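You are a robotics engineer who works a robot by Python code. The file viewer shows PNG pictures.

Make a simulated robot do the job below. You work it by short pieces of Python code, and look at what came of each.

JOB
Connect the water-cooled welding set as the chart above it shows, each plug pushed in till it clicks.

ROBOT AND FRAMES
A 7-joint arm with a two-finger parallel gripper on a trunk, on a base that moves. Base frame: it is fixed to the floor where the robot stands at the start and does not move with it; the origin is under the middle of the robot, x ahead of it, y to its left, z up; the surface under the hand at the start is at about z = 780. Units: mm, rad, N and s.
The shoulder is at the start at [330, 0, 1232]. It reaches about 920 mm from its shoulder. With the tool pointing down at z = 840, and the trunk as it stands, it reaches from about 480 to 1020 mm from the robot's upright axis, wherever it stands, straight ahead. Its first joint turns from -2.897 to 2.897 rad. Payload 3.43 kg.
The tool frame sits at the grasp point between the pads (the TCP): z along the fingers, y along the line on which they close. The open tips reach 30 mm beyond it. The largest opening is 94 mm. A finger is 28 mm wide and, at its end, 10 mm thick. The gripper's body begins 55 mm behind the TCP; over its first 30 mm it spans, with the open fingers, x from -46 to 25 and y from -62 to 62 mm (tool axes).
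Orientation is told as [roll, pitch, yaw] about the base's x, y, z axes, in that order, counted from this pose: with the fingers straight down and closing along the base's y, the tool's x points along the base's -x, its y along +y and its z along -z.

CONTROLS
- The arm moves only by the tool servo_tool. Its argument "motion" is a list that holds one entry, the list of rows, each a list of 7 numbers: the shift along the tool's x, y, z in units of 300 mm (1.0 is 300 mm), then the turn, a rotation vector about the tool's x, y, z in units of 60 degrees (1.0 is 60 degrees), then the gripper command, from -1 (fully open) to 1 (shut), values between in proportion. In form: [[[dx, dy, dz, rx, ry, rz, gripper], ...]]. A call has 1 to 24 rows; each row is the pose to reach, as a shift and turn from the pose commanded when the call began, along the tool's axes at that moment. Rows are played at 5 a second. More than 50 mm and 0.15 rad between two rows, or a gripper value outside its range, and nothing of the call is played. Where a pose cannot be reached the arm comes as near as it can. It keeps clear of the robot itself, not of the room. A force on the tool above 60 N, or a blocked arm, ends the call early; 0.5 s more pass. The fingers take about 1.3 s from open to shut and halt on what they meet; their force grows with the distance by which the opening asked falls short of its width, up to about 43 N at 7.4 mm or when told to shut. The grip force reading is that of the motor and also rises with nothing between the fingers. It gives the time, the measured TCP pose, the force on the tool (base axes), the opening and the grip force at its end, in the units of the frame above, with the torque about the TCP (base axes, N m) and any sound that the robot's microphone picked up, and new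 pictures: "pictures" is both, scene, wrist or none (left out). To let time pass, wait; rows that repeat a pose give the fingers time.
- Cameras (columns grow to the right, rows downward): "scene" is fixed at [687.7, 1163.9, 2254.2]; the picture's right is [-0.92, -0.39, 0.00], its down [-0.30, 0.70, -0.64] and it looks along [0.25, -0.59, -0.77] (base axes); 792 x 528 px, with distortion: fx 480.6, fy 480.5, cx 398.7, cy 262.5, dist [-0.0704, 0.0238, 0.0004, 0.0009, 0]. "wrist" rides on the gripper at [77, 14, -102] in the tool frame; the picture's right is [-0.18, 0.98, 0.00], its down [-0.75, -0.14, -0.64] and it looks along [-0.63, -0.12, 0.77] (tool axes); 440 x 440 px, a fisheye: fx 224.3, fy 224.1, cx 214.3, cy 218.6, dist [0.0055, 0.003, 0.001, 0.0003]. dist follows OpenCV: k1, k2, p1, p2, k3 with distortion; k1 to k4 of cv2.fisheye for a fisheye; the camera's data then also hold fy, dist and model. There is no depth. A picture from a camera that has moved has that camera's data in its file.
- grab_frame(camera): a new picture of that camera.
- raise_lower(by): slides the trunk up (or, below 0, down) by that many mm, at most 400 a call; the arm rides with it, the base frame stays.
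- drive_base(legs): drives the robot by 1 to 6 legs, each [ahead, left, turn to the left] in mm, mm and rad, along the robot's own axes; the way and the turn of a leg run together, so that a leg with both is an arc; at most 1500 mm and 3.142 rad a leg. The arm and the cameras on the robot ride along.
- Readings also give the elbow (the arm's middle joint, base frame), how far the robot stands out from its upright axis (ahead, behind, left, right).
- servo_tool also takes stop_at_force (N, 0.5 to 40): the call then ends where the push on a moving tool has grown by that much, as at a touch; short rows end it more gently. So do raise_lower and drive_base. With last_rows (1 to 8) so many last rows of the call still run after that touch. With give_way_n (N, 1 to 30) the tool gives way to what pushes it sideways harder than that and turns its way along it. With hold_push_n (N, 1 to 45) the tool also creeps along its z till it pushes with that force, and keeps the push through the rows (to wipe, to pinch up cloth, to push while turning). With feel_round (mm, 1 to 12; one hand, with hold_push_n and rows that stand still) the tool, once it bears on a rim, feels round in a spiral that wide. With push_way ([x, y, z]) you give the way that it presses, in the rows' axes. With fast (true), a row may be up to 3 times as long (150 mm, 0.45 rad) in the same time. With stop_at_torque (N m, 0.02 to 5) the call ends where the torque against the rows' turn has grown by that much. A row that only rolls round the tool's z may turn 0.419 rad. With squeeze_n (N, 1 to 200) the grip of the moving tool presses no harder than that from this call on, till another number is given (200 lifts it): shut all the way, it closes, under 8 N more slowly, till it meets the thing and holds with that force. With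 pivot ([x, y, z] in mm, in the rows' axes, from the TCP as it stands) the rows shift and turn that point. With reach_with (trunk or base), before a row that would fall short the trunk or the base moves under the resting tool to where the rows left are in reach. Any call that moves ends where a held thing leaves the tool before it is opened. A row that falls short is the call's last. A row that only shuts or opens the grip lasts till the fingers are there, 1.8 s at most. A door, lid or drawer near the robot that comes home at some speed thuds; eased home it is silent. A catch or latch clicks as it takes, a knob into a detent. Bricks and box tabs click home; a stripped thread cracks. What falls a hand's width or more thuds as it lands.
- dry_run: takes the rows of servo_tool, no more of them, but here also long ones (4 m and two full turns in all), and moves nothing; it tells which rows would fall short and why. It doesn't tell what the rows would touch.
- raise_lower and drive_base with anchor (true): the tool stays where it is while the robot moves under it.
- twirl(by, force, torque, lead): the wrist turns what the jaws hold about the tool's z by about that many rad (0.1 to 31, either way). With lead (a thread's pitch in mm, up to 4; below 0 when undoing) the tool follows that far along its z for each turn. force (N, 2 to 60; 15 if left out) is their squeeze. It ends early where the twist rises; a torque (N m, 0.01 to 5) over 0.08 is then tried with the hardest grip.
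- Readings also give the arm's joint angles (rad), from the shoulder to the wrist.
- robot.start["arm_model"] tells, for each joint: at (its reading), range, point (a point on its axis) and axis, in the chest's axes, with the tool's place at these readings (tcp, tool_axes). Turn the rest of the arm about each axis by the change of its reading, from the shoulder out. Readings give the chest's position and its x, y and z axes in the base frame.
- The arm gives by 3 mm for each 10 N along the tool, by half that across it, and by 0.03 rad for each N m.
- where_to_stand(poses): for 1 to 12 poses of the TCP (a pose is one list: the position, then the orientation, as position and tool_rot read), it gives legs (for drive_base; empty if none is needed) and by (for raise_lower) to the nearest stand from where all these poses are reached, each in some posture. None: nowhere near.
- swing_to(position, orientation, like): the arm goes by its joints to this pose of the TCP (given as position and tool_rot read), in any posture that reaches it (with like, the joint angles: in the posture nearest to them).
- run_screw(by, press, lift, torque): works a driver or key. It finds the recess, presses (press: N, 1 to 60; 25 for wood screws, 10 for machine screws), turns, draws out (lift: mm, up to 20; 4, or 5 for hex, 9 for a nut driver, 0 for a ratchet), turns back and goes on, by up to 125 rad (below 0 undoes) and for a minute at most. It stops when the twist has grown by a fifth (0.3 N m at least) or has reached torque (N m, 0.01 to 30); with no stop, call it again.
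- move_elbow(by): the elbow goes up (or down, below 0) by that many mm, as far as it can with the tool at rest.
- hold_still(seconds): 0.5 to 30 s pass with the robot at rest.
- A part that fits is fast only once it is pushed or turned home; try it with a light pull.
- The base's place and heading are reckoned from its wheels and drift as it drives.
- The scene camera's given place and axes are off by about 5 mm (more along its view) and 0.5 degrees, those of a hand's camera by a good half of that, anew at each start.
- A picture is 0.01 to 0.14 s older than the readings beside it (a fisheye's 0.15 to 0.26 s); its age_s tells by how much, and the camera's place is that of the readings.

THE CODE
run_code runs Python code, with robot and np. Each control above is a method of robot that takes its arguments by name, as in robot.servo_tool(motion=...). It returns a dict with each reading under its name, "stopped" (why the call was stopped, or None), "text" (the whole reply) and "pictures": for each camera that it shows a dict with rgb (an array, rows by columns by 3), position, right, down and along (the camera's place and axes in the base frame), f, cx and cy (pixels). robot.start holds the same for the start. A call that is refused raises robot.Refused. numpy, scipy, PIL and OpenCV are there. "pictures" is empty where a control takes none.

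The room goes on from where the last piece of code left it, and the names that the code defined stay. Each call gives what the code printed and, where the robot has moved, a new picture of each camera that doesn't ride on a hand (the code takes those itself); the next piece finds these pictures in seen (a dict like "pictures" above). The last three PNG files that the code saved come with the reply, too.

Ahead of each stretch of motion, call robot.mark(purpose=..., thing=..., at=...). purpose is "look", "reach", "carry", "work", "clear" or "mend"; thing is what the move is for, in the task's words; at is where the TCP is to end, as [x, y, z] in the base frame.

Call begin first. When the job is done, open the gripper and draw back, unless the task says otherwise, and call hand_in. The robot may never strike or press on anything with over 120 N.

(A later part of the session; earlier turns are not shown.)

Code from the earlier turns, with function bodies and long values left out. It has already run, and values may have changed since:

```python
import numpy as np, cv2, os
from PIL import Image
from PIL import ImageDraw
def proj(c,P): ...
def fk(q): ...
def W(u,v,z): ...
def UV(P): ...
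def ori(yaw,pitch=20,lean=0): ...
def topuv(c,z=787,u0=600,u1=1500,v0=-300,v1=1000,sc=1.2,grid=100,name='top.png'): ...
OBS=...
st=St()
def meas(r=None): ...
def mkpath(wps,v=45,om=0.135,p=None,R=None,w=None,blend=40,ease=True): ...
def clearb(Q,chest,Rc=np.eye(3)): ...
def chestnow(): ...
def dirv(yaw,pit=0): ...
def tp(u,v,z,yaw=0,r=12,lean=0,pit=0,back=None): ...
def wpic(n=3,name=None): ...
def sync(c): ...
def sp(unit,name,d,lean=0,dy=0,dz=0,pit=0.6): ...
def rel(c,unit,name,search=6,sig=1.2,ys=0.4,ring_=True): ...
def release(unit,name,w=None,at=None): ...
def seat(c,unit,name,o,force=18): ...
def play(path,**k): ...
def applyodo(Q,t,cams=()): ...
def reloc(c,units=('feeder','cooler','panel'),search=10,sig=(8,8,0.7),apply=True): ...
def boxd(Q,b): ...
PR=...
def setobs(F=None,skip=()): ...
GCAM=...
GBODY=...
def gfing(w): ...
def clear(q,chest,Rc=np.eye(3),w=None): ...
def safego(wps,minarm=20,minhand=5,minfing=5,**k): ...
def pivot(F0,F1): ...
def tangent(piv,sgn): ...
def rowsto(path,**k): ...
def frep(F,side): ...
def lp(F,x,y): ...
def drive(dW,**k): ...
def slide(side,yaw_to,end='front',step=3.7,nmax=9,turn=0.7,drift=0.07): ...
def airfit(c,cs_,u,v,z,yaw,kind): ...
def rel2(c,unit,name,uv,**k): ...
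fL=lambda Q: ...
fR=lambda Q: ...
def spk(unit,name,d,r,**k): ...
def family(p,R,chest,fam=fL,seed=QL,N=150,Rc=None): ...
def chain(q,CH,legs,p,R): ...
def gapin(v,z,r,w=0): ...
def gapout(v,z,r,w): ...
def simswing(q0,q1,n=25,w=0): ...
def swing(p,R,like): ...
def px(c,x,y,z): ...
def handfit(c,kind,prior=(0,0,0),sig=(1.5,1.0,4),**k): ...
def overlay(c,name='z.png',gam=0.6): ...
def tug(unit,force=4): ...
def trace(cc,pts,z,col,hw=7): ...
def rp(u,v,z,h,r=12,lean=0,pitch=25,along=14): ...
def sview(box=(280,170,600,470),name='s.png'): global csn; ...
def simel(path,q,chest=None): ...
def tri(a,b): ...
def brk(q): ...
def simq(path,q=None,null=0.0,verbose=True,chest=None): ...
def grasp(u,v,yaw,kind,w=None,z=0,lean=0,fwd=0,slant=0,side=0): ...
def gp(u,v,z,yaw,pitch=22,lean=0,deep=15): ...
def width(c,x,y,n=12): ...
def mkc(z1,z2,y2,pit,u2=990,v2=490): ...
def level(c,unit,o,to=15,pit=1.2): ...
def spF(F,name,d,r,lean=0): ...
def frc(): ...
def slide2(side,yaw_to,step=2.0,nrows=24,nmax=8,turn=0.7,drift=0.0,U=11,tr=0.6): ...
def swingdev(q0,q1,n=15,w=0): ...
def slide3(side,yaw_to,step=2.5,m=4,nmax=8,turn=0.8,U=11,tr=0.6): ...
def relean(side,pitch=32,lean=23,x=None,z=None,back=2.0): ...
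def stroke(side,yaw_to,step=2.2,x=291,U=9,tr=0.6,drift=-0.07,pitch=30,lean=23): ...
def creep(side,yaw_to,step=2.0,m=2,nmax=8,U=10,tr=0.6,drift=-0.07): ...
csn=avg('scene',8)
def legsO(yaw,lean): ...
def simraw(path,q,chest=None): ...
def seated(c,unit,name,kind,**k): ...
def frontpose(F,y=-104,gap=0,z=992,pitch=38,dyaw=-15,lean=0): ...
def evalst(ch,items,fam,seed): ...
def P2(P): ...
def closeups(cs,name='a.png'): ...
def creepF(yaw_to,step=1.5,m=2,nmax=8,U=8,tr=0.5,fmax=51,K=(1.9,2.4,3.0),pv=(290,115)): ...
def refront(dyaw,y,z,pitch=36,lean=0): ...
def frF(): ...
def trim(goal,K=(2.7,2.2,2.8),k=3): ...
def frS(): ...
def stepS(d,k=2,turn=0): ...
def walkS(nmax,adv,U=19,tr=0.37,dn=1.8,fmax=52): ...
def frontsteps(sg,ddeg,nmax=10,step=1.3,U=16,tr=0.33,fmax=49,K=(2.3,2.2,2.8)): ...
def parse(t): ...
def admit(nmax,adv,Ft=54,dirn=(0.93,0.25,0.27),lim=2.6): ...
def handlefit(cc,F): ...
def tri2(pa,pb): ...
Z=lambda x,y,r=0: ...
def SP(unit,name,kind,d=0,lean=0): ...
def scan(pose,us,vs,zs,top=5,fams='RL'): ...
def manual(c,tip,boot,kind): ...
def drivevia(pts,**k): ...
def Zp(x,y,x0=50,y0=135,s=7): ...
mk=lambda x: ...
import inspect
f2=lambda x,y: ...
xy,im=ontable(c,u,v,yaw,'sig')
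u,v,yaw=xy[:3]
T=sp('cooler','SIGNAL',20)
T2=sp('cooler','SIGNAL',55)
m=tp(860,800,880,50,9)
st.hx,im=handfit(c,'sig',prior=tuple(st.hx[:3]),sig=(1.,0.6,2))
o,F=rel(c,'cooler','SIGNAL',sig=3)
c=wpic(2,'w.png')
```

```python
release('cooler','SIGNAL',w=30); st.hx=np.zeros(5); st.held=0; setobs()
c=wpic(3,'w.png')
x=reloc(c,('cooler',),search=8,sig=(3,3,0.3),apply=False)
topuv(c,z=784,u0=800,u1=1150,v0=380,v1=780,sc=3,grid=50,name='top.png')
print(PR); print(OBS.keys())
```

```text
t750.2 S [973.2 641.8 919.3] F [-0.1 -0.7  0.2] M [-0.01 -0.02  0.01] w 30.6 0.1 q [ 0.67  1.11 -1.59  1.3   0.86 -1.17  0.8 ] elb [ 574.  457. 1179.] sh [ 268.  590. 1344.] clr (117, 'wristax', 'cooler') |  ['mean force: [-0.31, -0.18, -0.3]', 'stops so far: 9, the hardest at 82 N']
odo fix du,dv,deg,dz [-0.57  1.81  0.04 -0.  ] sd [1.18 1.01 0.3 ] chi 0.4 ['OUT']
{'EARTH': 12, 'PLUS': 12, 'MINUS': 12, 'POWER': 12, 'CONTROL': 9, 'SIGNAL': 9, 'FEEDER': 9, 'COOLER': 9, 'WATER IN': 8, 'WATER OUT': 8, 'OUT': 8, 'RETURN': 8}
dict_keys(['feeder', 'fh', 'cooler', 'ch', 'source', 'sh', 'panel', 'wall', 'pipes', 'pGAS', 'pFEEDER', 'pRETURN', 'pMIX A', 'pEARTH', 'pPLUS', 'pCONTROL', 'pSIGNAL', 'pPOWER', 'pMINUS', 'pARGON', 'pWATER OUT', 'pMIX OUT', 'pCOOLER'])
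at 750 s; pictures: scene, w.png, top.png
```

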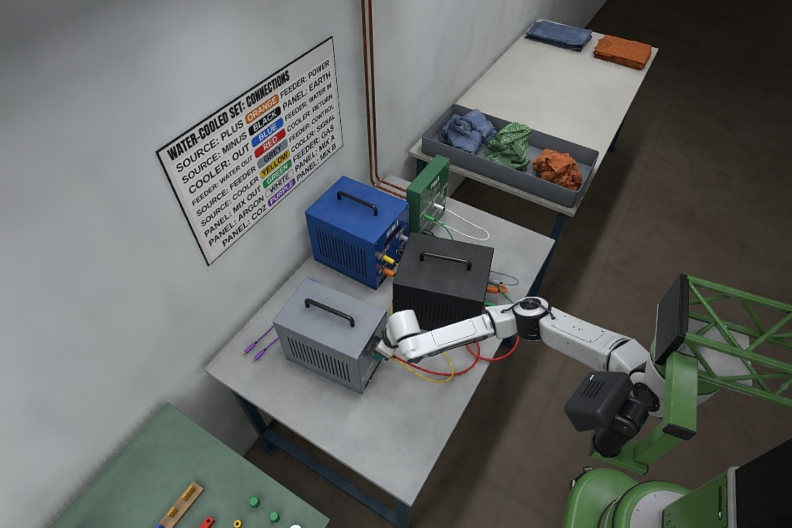

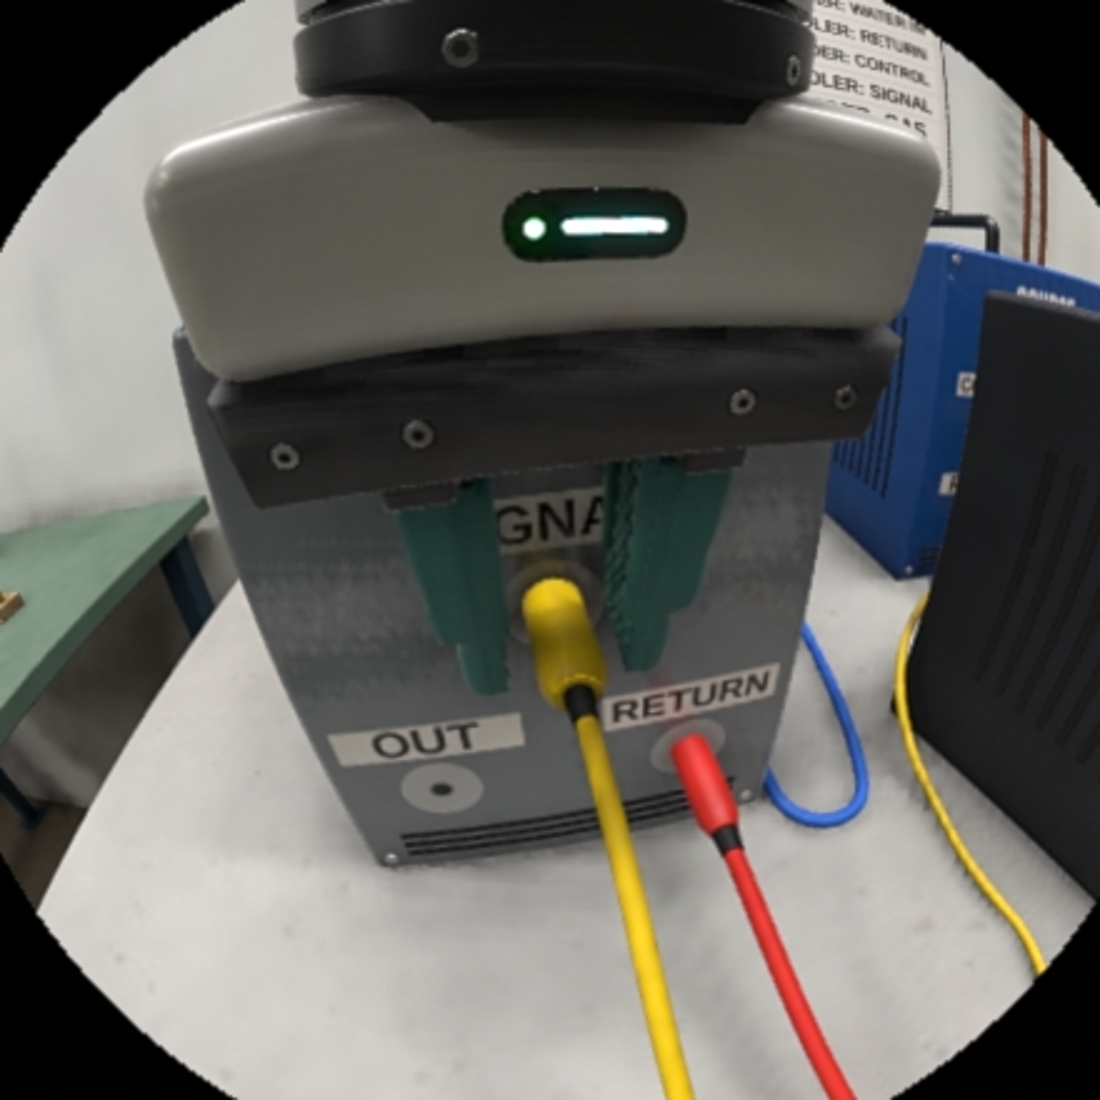

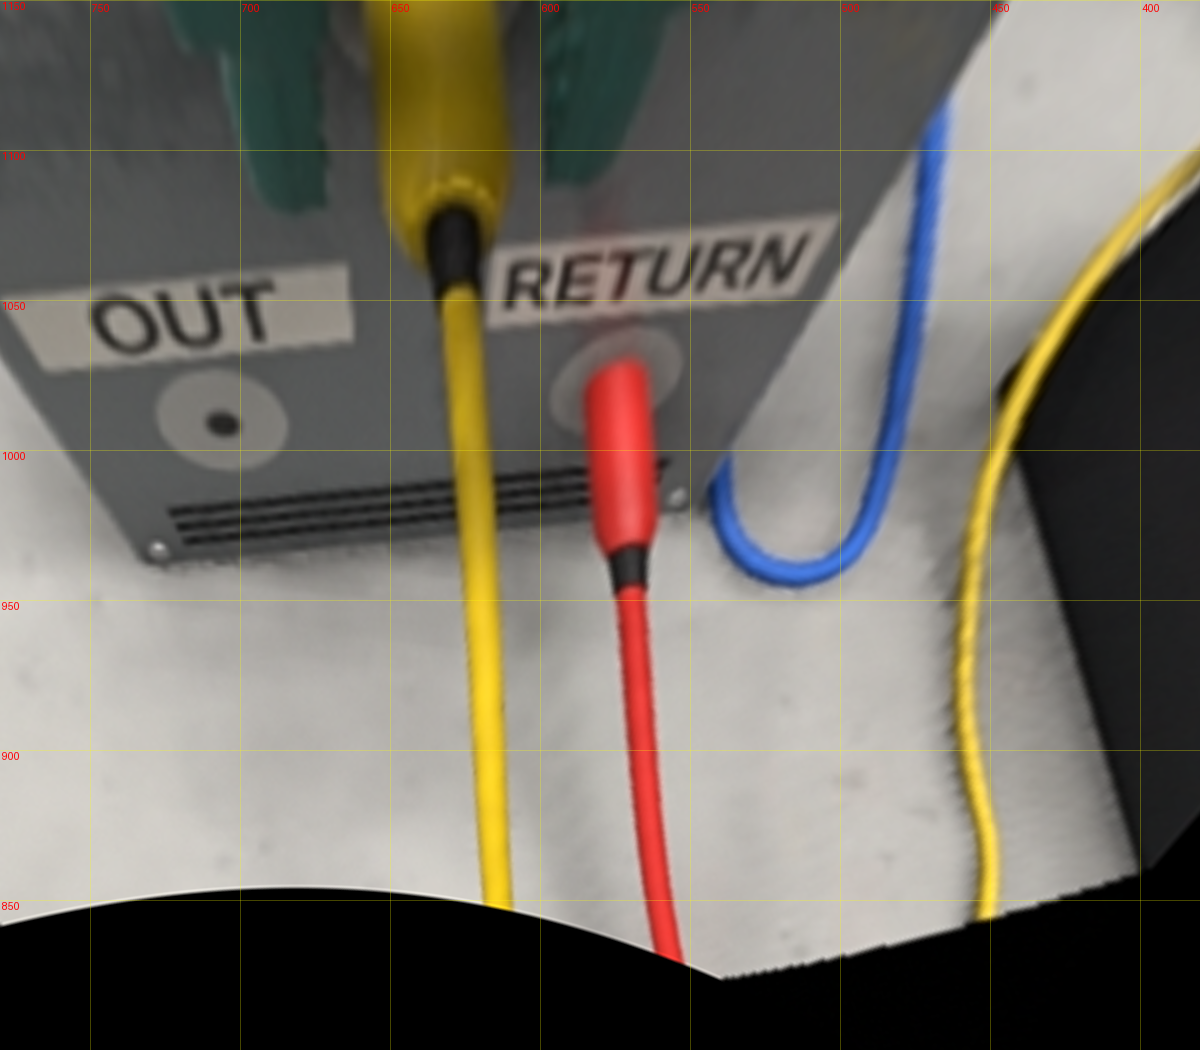

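```python
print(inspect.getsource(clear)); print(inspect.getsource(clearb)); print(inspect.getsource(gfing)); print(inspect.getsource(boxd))
print(GBODY.shape,GBODY.min(0),GBODY.max(0),GCAM.shape,GCAM.min(0),GCAM.max(0))
for z in np.unique(GBODY[:,2].round()): 
    g=GBODY[GBODY[:,2].round()==z]; print(z,g.min(0)[:2].round(),g.max(0)[:2].round())
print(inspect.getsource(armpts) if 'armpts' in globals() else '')
```

```text
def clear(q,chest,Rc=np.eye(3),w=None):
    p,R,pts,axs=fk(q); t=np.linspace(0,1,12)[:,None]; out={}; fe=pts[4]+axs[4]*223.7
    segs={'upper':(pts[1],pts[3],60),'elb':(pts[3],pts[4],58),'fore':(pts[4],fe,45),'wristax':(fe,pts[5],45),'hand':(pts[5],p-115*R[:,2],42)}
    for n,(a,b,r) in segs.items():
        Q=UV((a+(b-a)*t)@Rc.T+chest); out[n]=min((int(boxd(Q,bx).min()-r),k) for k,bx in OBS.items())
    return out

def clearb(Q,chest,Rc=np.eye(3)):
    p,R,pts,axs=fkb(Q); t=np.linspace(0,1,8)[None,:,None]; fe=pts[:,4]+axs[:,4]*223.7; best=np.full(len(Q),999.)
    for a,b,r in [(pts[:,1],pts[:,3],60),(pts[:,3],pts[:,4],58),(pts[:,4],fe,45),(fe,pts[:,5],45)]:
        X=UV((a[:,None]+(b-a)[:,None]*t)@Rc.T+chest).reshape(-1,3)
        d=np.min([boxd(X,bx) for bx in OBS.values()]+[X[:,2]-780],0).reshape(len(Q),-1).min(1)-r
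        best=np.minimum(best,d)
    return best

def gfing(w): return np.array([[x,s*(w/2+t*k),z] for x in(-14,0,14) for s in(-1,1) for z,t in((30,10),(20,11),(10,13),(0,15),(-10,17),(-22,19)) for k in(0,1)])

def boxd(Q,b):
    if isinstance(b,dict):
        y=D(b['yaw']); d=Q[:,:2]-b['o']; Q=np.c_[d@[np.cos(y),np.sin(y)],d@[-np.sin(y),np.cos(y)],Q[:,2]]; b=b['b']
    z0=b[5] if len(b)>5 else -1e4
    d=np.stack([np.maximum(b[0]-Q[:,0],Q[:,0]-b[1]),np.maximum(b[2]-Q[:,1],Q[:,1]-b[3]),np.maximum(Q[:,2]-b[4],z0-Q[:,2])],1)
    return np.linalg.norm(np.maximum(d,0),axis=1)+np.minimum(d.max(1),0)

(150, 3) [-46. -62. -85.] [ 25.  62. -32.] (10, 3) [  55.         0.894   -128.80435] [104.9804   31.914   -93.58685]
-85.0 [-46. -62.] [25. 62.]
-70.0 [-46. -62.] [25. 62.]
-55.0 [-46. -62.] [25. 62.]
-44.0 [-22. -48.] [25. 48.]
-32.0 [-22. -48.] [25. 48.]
at 750 s; pictures: none, as the robot has not moved
```

```python
applyodo
x=reloc(c,('cooler',),search=8,sig=(3,3,0.3),apply=True)
LP=np.array([(1000,541),(985,541.8),(977,540),(969.5,535.8),(960.5,525.8),(957.5,515),(961.5,503),(974.5,492),(1000,486)])
from scipy.interpolate import splprep,splev
tck,_=splprep(LP.T,s=2); ss=np.linspace(0,1,41); LS=np.array(splev(ss,tck)).T; LT=np.array(splev(ss,tck,der=1)).T; LT/=np.linalg.norm(LT,axis=1)[:,None]
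HB=np.array([[x,y,z] for z in(-100,) for x in(-46,-10,25) for y in(-62,-30,0,30,62)]+[[42*np.cos(a),42*np.sin(a),z] for z in(-115,-140,-170,-200) for a in np.linspace(0,6.28,12)])
def cablepose(P,yaw,pitch,lean,w):
    R=ori(yaw,pitch,lean); g=gfing(w)@R.T; low=g[:,2].min()
    gc=np.array([[x,0,30] for x in(-14,14)])@R.T; k=gc[:,2].argmin(); cor=gc[k] if abs(pitch)>6 else gc.mean(0)
    return np.r_[W(P[0],P[1],0)[:2]-cor[:2],780.8-low],R
res=[]
for i in range(4,38,2):
    th=np.degrees(np.arctan2(LT[i,1],LT[i,0]))
    for off in(-20,-10,0,10,20):
        yaw=(th+off+90)%180-90
        for yw in ([yaw] if abs(yaw)<60 else [yaw,yaw-180*np.sign(yaw)]):
            for pitch in (0,10,20,30,40,50):
                for lean in(-40,-30,-20,-10,0,10,20,30,40):
                    p,R=cablepose(LS[i],yw,pitch,lean,20)
                    Q=UV(p+np.r_[GBODY,GCAM,HB]@R.T); d=min((boxd(Q,OBS[k]).min(),k) for k in('feeder','cooler','pRETURN','pSIGNAL'))
                    Q=UV(p+gfing(20)@R.T); f=min(boxd(Q,OBS[k]).min() for k in('feeder','cooler','pRETURN'))
                    res.append((round(min(d[0],f*2.5),1),d[1],round(f),LS[i].round().tolist(),off,round(yw),pitch,lean))
res.sort(reverse=True)
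for r_ in res[:25]: print(r_)
print()
for r_ in [r for r in res if abs(r[-1])<=10 and abs(r[4])<=10][:12]: print(r_)
```

```text
odo fix du,dv,deg,dz [-0.57  1.81  0.04 -0.  ] sd [1.18 1.01 0.3 ] chi 0.4 ['OUT']
(np.float64(36.7), 'pRETURN', 24, [959.0, 510.0], 20, -57, 30, 40)
(np.float64(33.3), 'feeder', 31, [964.0, 500.0], 0, -51, 40, 40)
(np.float64(32.3), 'cooler', 26, [959.0, 510.0], 10, -67, 20, 40)
(np.float64(32.0), 'cooler', 30, [961.0, 505.0], 0, -64, 30, 40)
(np.float64(31.3), 'cooler', 22, [958.0, 515.0], 20, -70, 10, 40)
(np.float64(31.1), 'cooler', 33, [964.0, 500.0], -10, -61, 30, 40)
(np.float64(31.1), 'cooler', 26, [959.0, 510.0], 10, -67, 30, 40)
(np.float64(31.1), 'cooler', 17, [959.0, 510.0], 0, -77, 0, 40)
(np.float64(30.9), 'pRETURN', 28, [961.0, 505.0], 10, -54, 40, 40)
(np.float64(30.7), 'cooler', 22, [958.0, 515.0], 20, -70, 20, 40)
(np.float64(30.4), 'feeder', 15, [958.0, 515.0], 20, -70, 0, 40)
(np.float64(29.6), 'cooler', 30, [964.0, 500.0], -10, -61, 40, 40)
(np.float64(29.6), 'cooler', 13, [958.0, 515.0], 10, -80, 0, 40)
(np.float64(29.5), 'cooler', 28, [959.0, 510.0], 0, -77, 10, 40)
(np.float64(28.5), 'feeder', 32, [961.0, 505.0], -10, -74, 10, 40)
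(np.float64(28.0), 'pRETURN', 22, [958.0, 515.0], 20, -70, 30, 40)
(np.float64(28.0), 'cooler', 33, [968.0, 496.0], -20, -61, 30, 40)
(np.float64(28.0), 'cooler', 21, [961.0, 505.0], -20, -84, 0, 40)
(np.float64(27.9), 'pRETURN', 30, [964.0, 500.0], 10, -41, 50, 40)
(np.float64(27.8), 'feeder', 30, [961.0, 505.0], 0, -64, 20, 40)
(np.float64(27.7), 'feeder', 32, [968.0, 496.0], -10, -51, 40, 40)
(np.float64(27.6), 'cooler', 35, [961.0, 505.0], -20, -84, 10, 40)
(np.float64(27.5), 'cooler', 24, [958.0, 515.0], 10, -80, 10, 40)
(np.float64(27.4), 'cooler', 32, [961.0, 505.0], -10, -74, 20, 40)
(np.float64(27.2), 'cooler', 35, [964.0, 500.0], -20, -71, 20, 40)

(np.float64(11.8), 'feeder', 21, [989.0, 486.0], 10, 0, 50, -10)
(np.float64(10.7), 'pRETURN', 28, [972.0, 493.0], 10, -23, 50, 10)
(np.float64(10.6), 'cooler', 23, [978.0, 490.0], 10, -15, 50, 0)
(np.float64(10.2), 'cooler', 18, [984.0, 487.0], 10, -7, 50, -10)
(np.float64(8.8), 'feeder', 4, [964.0, 530.0], -10, 41, 50, -10)
(np.float64(8.7), 'feeder', 3, [964.0, 530.0], -10, 41, 30, 0)
(np.float64(8.2), 'cooler', 23, [978.0, 490.0], 0, -25, 50, 10)
(np.float64(6.6), 'pRETURN', 3, [968.0, 534.0], -10, 30, 50, -10)
(np.float64(6.0), 'pRETURN', 2, [964.0, 530.0], -10, 41, 40, -10)
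(np.float64(4.9), 'cooler', 16, [959.0, 510.0], -10, -87, 0, 10)
(np.float64(4.3), 'cooler', 25, [972.0, 493.0], 0, -33, 40, 10)
(np.float64(4.0), 'pRETURN', 21, [972.0, 493.0], 10, -23, 50, 0)
at 750 s; pictures: none, as the robot has not moved
```

```python
red=np.array([[920,587.5,840],[880,582,833],[840,574,818],[800,560,798],[770,545,786]]); 
redp=np.concatenate([np.linspace(red[i],red[i+1],8) for i in range(4)])
GD=np.array([[x,y,z] for z in np.arange(-100,-54,7.5) for x in np.linspace(-46,25,8) for y in np.linspace(-62,62,9) if abs(y)==62 or x in(-46,25)])
res=[]
for i in range(2,39,1):
    th=np.degrees(np.arctan2(LT[i,1],LT[i,0]))
    for off in(-30,-22,-15,-8,0,8,15,22,30):
        yw=(th+off+90)%180-90
        if abs(yw)>50: continue
        for pitch in (30,35,40,45):
            for lean in(-10,-5,0,5,10):
                p,R=cablepose(LS[i],yw,pitch,lean,18)
                Q=UV(p+np.r_[GBODY,GCAM,HB,GD]@R.T); d=min((boxd(Q,OBS[k]).min(),k) for k in('feeder','cooler','pRETURN','pSIGNAL'))
                cam=UV(p+GCAM@R.T)[:,2].min()-780
                Qf=UV(p+gfing(18)@R.T); f=min(boxd(Qf,OBS[k]).min() for k in('feeder','cooler','pRETURN'))
                res.append((round(min(d[0],f*2.5),1),d[1],round(f),round(cam),LS[i].round().tolist(),off,round(yw),pitch,lean))
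res.sort(reverse=True)
for lim in (30,22,15,8):
    print('off <=',lim)
    for r_ in [r for r in res if abs(r[5])<=lim][:5]: print(r_)
```

```text
off <= 30
(np.float64(18.0), 'pRETURN', 9, 36, [961.0, 526.0], -30, 33, 45, -10)
(np.float64(16.3), 'pRETURN', 8, 59, [960.0, 523.0], -30, 40, 35, -10)
(np.float64(16.1), 'pRETURN', 6, 36, [962.0, 528.0], -22, 35, 45, -10)
(np.float64(15.6), 'pRETURN', 21, 36, [975.0, 491.0], 30, 1, 45, -10)
(np.float64(15.0), 'feeder', 7, 48, [961.0, 526.0], -30, 33, 40, -5)
off <= 22
(np.float64(16.1), 'pRETURN', 6, 36, [962.0, 528.0], -22, 35, 45, -10)
(np.float64(14.6), 'pRETURN', 6, 48, [962.0, 528.0], -22, 35, 40, -5)
(np.float64(14.2), 'feeder', 21, 36, [981.0, 488.0], 22, 1, 45, -10)
(np.float64(13.6), 'pRETURN', 6, 71, [961.0, 526.0], -22, 41, 30, -5)
(np.float64(13.5), 'feeder', 6, 48, [961.0, 526.0], -22, 41, 40, -10)
off <= 15
(np.float64(12.1), 'feeder', 6, 36, [964.0, 530.0], -15, 36, 45, -5)
(np.float64(11.2), 'pRETURN', 4, 48, [964.0, 530.0], -15, 36, 40, -5)
(np.float64(10.5), 'feeder', 21, 36, [986.0, 487.0], 15, 1, 45, -10)
(np.float64(10.1), 'feeder', 4, 36, [962.0, 528.0], -15, 42, 45, -10)
(np.float64(10.0), 'pRETURN', 4, 36, [964.0, 530.0], -15, 36, 45, -10)
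off <= 8
(np.float64(7.8), 'feeder', 3, 36, [965.0, 532.0], -8, 37, 45, -5)
(np.float64(7.2), 'feeder', 20, 36, [992.0, 486.0], 8, 3, 45, -10)
(np.float64(6.2), 'cooler', 27, 39, [972.0, 493.0], 8, -25, 45, 10)
(np.float64(6.0), 'pRETURN', 2, 48, [965.0, 532.0], -8, 37, 40, -5)
(np.float64(5.5), 'feeder', 2, 48, [964.0, 530.0], -8, 43, 40, -5)
at 750 s; pictures: none, as the robot has not moved
```

```python
def roomy(p,R,w):
    Q=UV(p+np.r_[GBODY,GCAM,HB,GD]@R.T); o={k:round(float(boxd(Q,OBS[k]).min()),1) for k in('feeder','cooler','pRETURN','pSIGNAL')}
    o['red']=round(float(np.linalg.norm(Q[:,None]-redp,axis=2).min()-4),1)
    Qf=UV(p+gfing(w)@R.T); o['f']=round(float(min(boxd(Qf,OBS[k]).min() for k in('feeder','cooler','pRETURN'))),1); return o
for P_,yw,pt,ln in [((962,528),32,35,-3),((962,528),28,40,-3),((962,528),36,30,-3),((961,526),32,35,-3),((961,526),36,30,-2),((961,526),32,30,0),((961,526),28,35,0)]:
    p,R=cablepose(P_,yw,pt,ln,19)
    print(P_,yw,pt,ln,roomy(p,R,19),'| up', min(min(roomy(p+[0,0,h]-dirv(14)*h*0.3,R,19).values()) for h in(15,30,60,100)))
G=cablepose((961.5,527),32,34,-2,19)
bk=(st.p-st.R@[0,0,50],st.R,30)
H1=(G[0]+[0,0,150]-dirv(14)*50,G[1],20); H=(G[0]+[0,0,55]-dirv(14)*18,G[1],19)
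print(UV(bk[0]),UV(H1[0]),UV(H[0]),UV(G[0]))
q=simq(mkpath([bk,(H1[0]+[0,0,30]+W(0,25,0),G[1],20),H1,H,(G[0],G[1],19)],blend=25))
```

```text
(962, 528) 32 35 -3 {'feeder': 17.7, 'cooler': 22.5, 'pRETURN': 12.0, 'pSIGNAL': 50.0, 'red': 19.7, 'f': 3.6} | up 8.0
(962, 528) 28 40 -3 {'feeder': 20.5, 'cooler': 31.1, 'pRETURN': 12.4, 'pSIGNAL': 52.4, 'red': 19.1, 'f': 3.7} | up 8.1
(962, 528) 36 30 -3 {'feeder': 16.6, 'cooler': 14.2, 'pRETURN': 11.1, 'pSIGNAL': 47.3, 'red': 19.8, 'f': 3.8} | up 7.3
(961, 526) 32 35 -3 {'feeder': 16.1, 'cooler': 24.2, 'pRETURN': 13.9, 'pSIGNAL': 51.9, 'red': 20.9, 'f': 4.8} | up 9.2
(961, 526) 36 30 -2 {'feeder': 13.1, 'cooler': 15.3, 'pRETURN': 14.0, 'pSIGNAL': 50.6, 'red': 22.2, 'f': 4.8} | up 9.3
(961, 526) 32 30 0 {'feeder': 13.3, 'cooler': 15.2, 'pRETURN': 14.9, 'pSIGNAL': 51.6, 'red': 24.8, 'f': 3.2} | up 7.7
(961, 526) 28 35 0 {'feeder': 15.7, 'cooler': 24.2, 'pRETURN': 15.7, 'pSIGNAL': 53.9, 'red': 24.4, 'f': 3.1} | up 7.6
[925.09293105 639.24326591 991.91627405] [907.99668381 513.13241306 964.16044816] [939.04614705 520.87391372 869.16044816] [956.51147012 525.22850784 814.16044816]
11 rows; end q [ 0.72  0.99 -1.62  0.82  1.31 -0.57 -0.31] elb [ 550.  459. 1140.] arm (24, 'feeder', 'wristax', 9) hand (13, 'pRETURN', 'body', 10) fing (3, 'cooler', 10) margin (0.75, 'j6', 1) err 0.0
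at 750 s; pictures: none, as the robot has not moved
```

```python
G=cablepose((961.5,527),29,37,-2,19)
H1=(G[0]+[0,0,160]-dirv(14)*50,G[1],20); H=(G[0]+[0,0,75]-dirv(14)*24,G[1],19)
robot.mark(purpose='reach',thing='loop of the blue lead',at=[float(x) for x in G[0]])
r=safego([bk,(H1[0]+[0,0,25]+W(0,30,0),G[1],20),H1,H,H],blend=25,v=40,minarm=15)
c=wpic(3,'w.png'); sview((330,240,560,440),'s.png')
topuv(c,z=784,u0=850,u1=1100,v0=400,v1=680,sc=4,grid=25,name='top.png')
```

```text
10 rows; end q [ 1.01  1.02 -1.7   1.3   0.96 -0.68  0.09] elb [ 501.  380. 1145.] arm (35, 'feeder', 'wristax', 9) hand (20, 'feeder', 'body', 8) fing (5, 'pSIGNAL', 0) margin (0.75, 'j6', 1) err 0.0
t752.6 S [958.6 534.5 871.7] F [-0.2 -0.2  0.6] M [ 0.03  0.01 -0.01] w 19.7 0.1 q [ 1.03  1.01 -1.7   1.32  0.96 -0.69  0.08] elb [ 499.  379. 1143.] sh [ 268.  592. 1346.] clr (37, 'wristax', 'feeder') |  ['stops so far: 9, the hardest at 82 N']
at 753 s; pictures: scene, w.png, s.png, top.png
```

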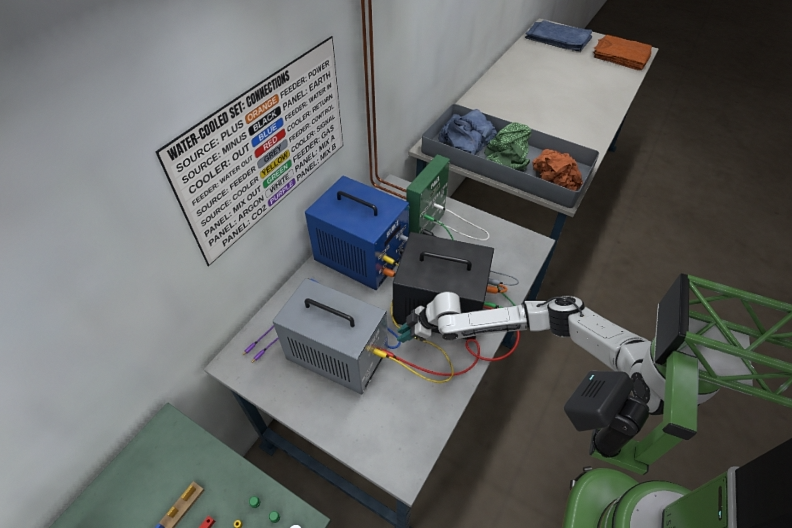

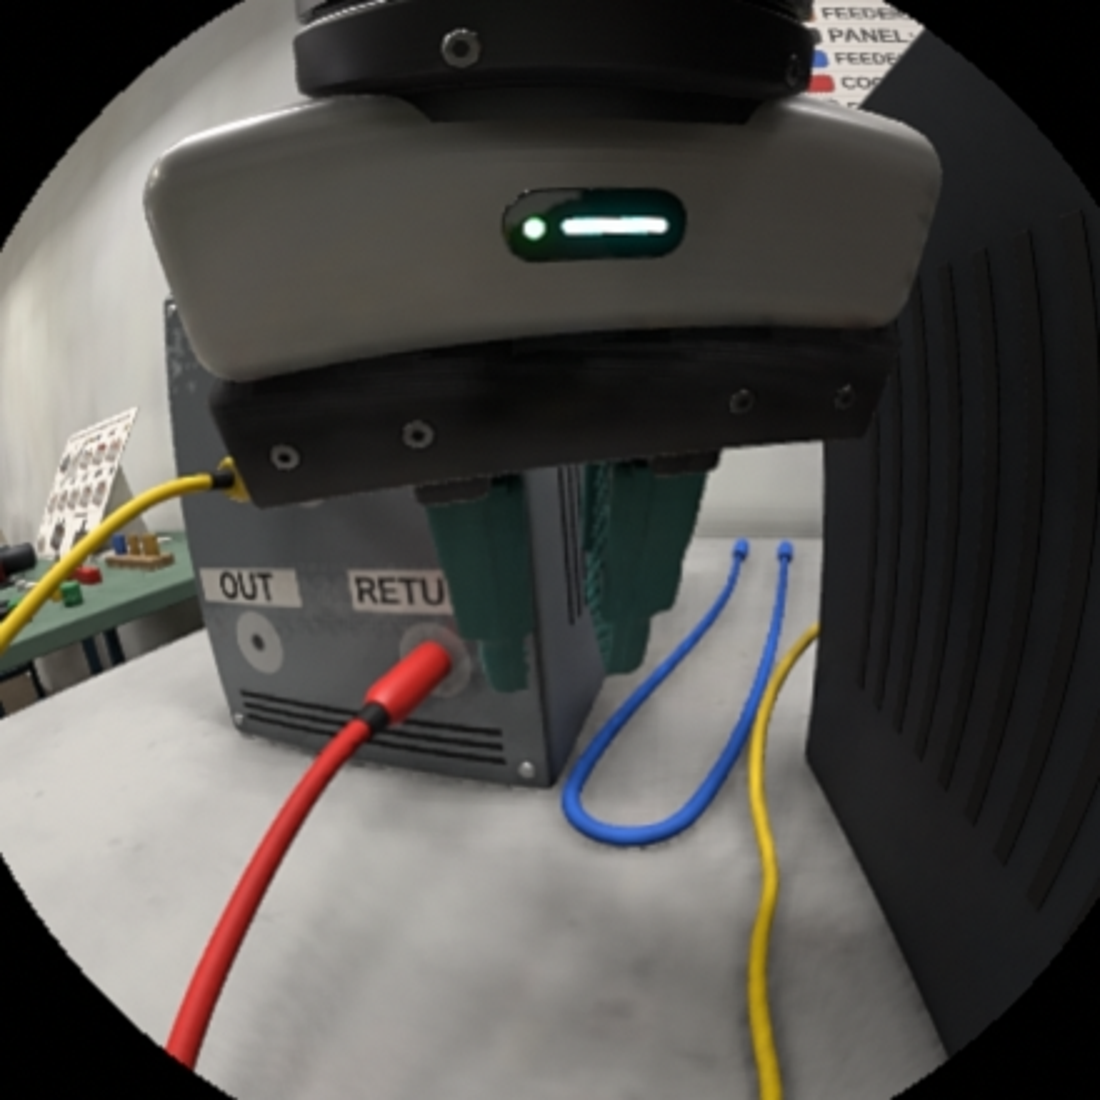

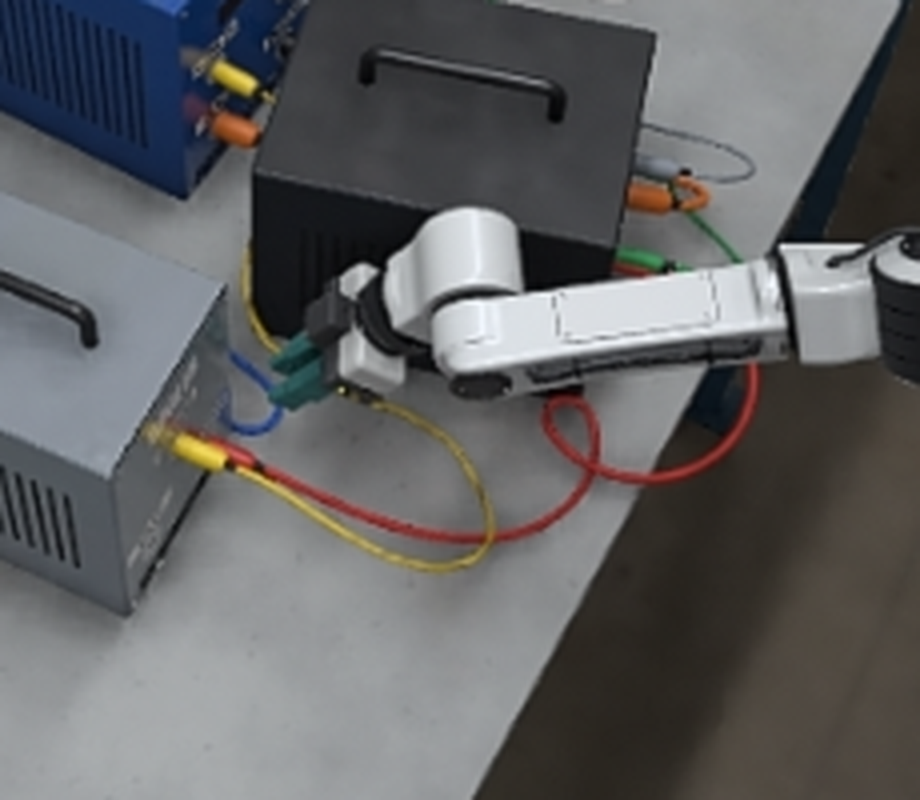

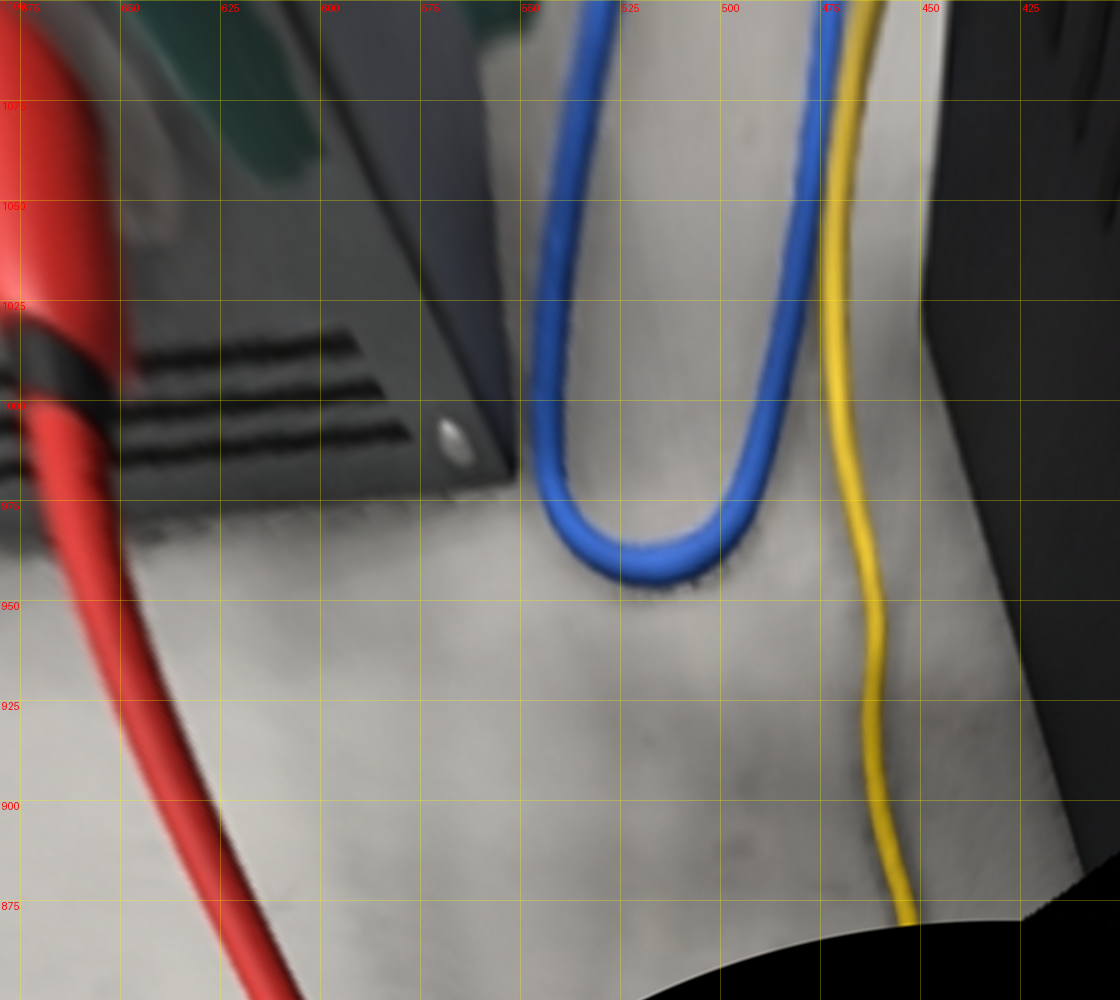

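```python
q=np.array(st.r['joint angles']); ch,Rc=chestnow(); p_,R_,pts,axs=fk(q)
Wp=Rc@pts[5]+ch; a6=Rc@axs[5]; print(UV(Wp),UV(a6), [UV(Rc@x+ch).round() for x in pts])
box=(405,270,485,350); s=12; im=Image.fromarray(csn['rgb']).crop(box).resize((80*s,80*s),Image.LANCZOS); d=ImageDraw.Draw(im,'RGBA')
e1=np.cross(a6,[0,0,1]); e1/=np.linalg.norm(e1); e2=np.cross(a6,e1)
for t,col in((-45,'red'),(0,'yellow'),(45,'cyan')):
    X=np.array([Wp+a6*t+45*(np.cos(a)*e1+np.sin(a)*e2) for a in np.linspace(0,6.29,30)]); uv=np.array([proj(csn,x) for x in X]); d.line([tuple(x) for x in (uv-box[:2]+.5)*s],fill=col)
im.save('a.png')
for P_,yw,pt,ln in [((963,531),30,37,0),((963,531),32,37,-2),((963,531),27,40,0),((962,530),28,38,-1)]:
    G=cablepose(P_,yw,pt,ln,19); print(P_,yw,pt,ln,roomy(*G,19)); qq=simq(mkpath([(G[0],G[1],19)],v=15))
    _,_,pt_,ax_=fk(qq); Wq=Rc@pt_[5]+ch; aq=Rc@ax_[5]; e1=np.cross(aq,[0,0,1]); e1/=np.linalg.norm(e1); e2=np.cross(aq,e1)
    print('   housing',UV(Wq).round(),UV(aq).round(2),[round(float(boxd(UV(np.array([Wq+aq*t+45*(np.cos(a)*e1+np.sin(a)*e2) for a in np.linspace(0,6.29,30)])),OBS['feeder']).min())) for t in(-45,45)])
```

```text
[ 816.93685665  463.35126562 1054.31492118] [ 0.54234344 -0.83617687  0.08218361] [array([ 268.,  592., 1446.]), array([ 268.,  592., 1346.]), array([ 328.,  520., 1287.]), array([ 497.,  378., 1144.]), array([ 597.,  403., 1101.]), array([ 817.,  463., 1054.]), array([855., 482., 998.])]
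(963, 531) 30 37 0 {'feeder': 16.7, 'cooler': 23.3, 'pRETURN': 12.9, 'pSIGNAL': 52.1, 'red': 21.4, 'f': 1.8}
7 rows; end q [ 0.73  0.98 -1.63  0.82  1.35 -0.52 -0.31] elb [ 546.  457. 1139.] arm (22, 'feeder', 'wristax', 5) hand (12, 'pRETURN', 'body', 6) fing (1, 'cooler', 6) margin (0.78, 'j4', 6) err 0.0
   housing [850. 466. 977.] [ 0.26 -0.95 -0.19] [104, 15]
(963, 531) 32 37 -2 {'feeder': 17.6, 'cooler': 23.7, 'pRETURN': 11.4, 'pSIGNAL': 50.6, 'red': 19.1, 'f': 2.7}
7 rows; end q [ 0.74  0.98 -1.65  0.84  1.33 -0.51 -0.32] elb [ 545.  454. 1139.] arm (24, 'feeder', 'wristax', 5) hand (11, 'pRETURN', 'body', 6) fing (2, 'cooler', 6) margin (0.8, 'j4', 6) err 0.0
   housing [849. 468. 977.] [ 0.29 -0.94 -0.16] [107, 18]
(963, 531) 27 40 0 {'feeder': 19.6, 'cooler': 28.8, 'pRETURN': 12.7, 'pSIGNAL': 52.8, 'red': 20.4, 'f': 1.7}
7 rows; end q [ 0.78  0.95 -1.64  0.89  1.22 -0.45 -0.17] elb [ 533.  447. 1128.] arm (27, 'feeder', 'wristax', 4) hand (12, 'pRETURN', 'body', 6) fing (1, 'cooler', 6) margin (0.85, 'j4', 6) err 0.0
   housing [838. 467. 970.] [ 0.33 -0.94 -0.11] [112, 22]
(962, 530) 28 38 -1 {'feeder': 19.9, 'cooler': 26.5, 'pRETURN': 12.0, 'pSIGNAL': 51.1, 'red': 20.1, 'f': 2.7}
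7 rows; end q [ 0.77  0.96 -1.65  0.88  1.21 -0.48 -0.17] elb [ 537.  449. 1132.] arm (28, 'feeder', 'wristax', 3) hand (12, 'pRETURN', 'body', 6) fing (2, 'cooler', 6) margin (0.85, 'j4', 6) err 0.0
   housing [842. 470. 975.] [ 0.35 -0.93 -0.08] [114, 24]
at 753 s; pictures: a.png
```

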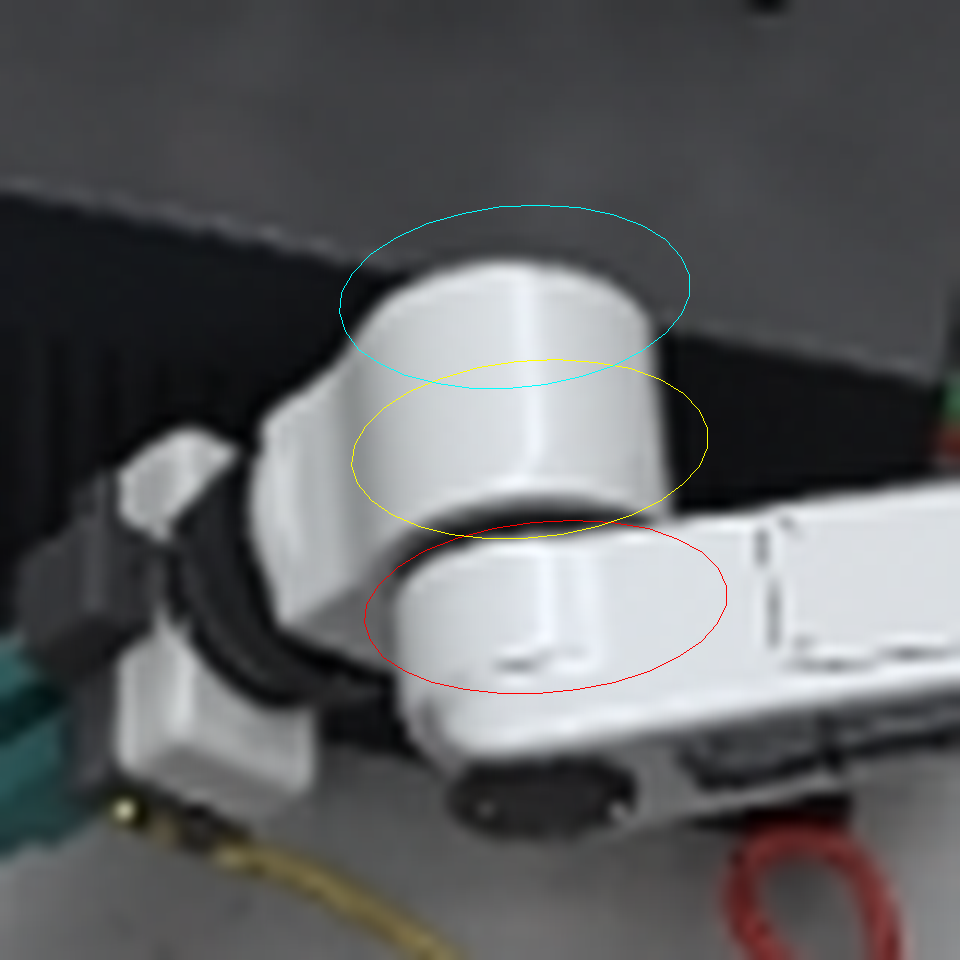

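```python
sync(c)
G=cablepose((960.5,530.5),28,38,-1,19); print(roomy(*G,19))
path=mkpath([(G[0]+[0,0,25]-dirv(14)*8,G[1],19),(G[0]+[0,0,4],G[1],19)],v=8,blend=8,ease=False)+[(G[0]+[0,0,dz],G[1],19) for dz in(2,0.5,-1,-2.5)]
r=play(path,stop_at_force=3)
p,R=meas(); print('corner',UV(p+R@[14,0,30]).round(1))
c=wpic(3,'w.png')
```

```text
{'feeder': 20.8, 'cooler': 27.6, 'pRETURN': 11.4, 'pSIGNAL': 50.6, 'red': 19.1, 'f': 4.1}
t757.1 S [985.2 543.3 795.1] F [-0.7 -0.3  0.8] M [0.04 0.01 0.01] w 19.8 0.4 q [ 0.78  0.95 -1.63  0.89  1.18 -0.5  -0.16] elb [ 532.  449. 1127.] sh [ 268.  592. 1346.] clr (30, 'wristax', 'feeder') | stopped in row 14: the force on the tool changed by as much as was asked; t ['stops so far: 9, the hardest at 82 N']
corner [960.  529.8 779.3]
at 757 s; pictures: scene, w.png
```

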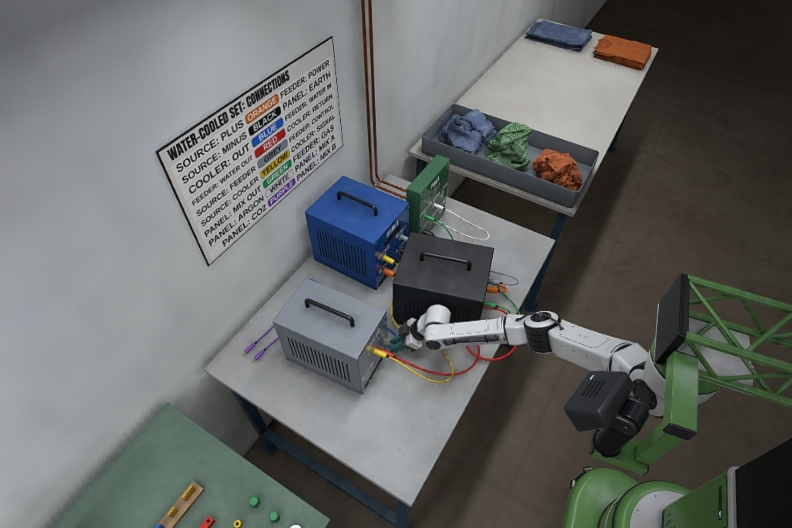

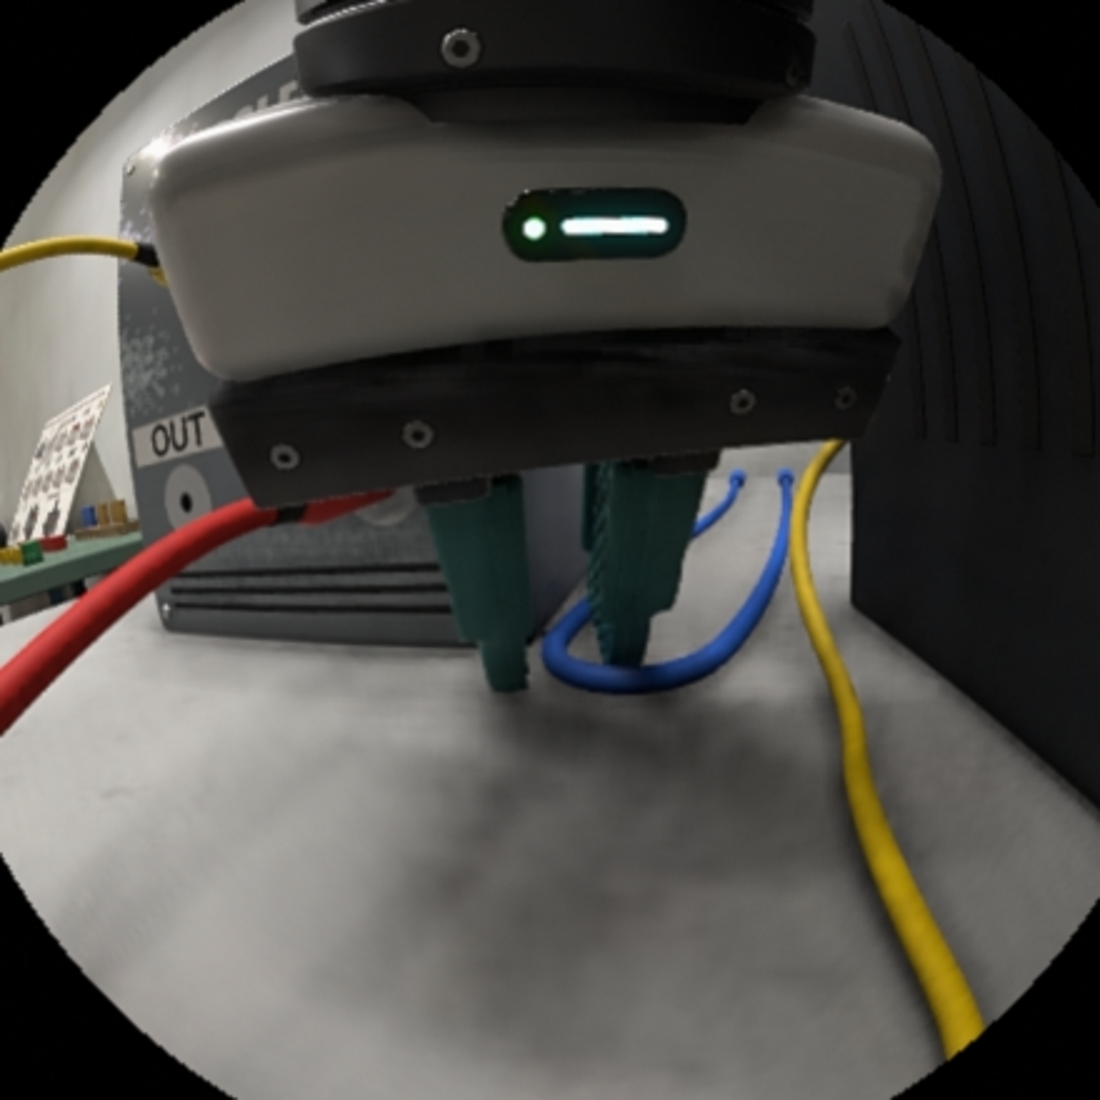

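```python
r=play([(st.p+[0,0,0.2],st.R,0)]*3)
c=wpic(3,'w.png')
```

```text
t758.4 S [985.7 545.2 796.7] F [ 0.  -0.2  0.1] M [0.03 0.02 0.03] w 6.3 42.5 q [ 0.77  0.95 -1.62  0.89  1.19 -0.5  -0.17] elb [ 536.  450. 1129.] sh [ 268.  592. 1346.] clr (29, 'wristax', 'feeder') |  ['mean force: [0.01, 0.47, -0.4]', 'stops so far: 9, the hardest at 82 N']
at 758 s; pictures: scene, w.png
```

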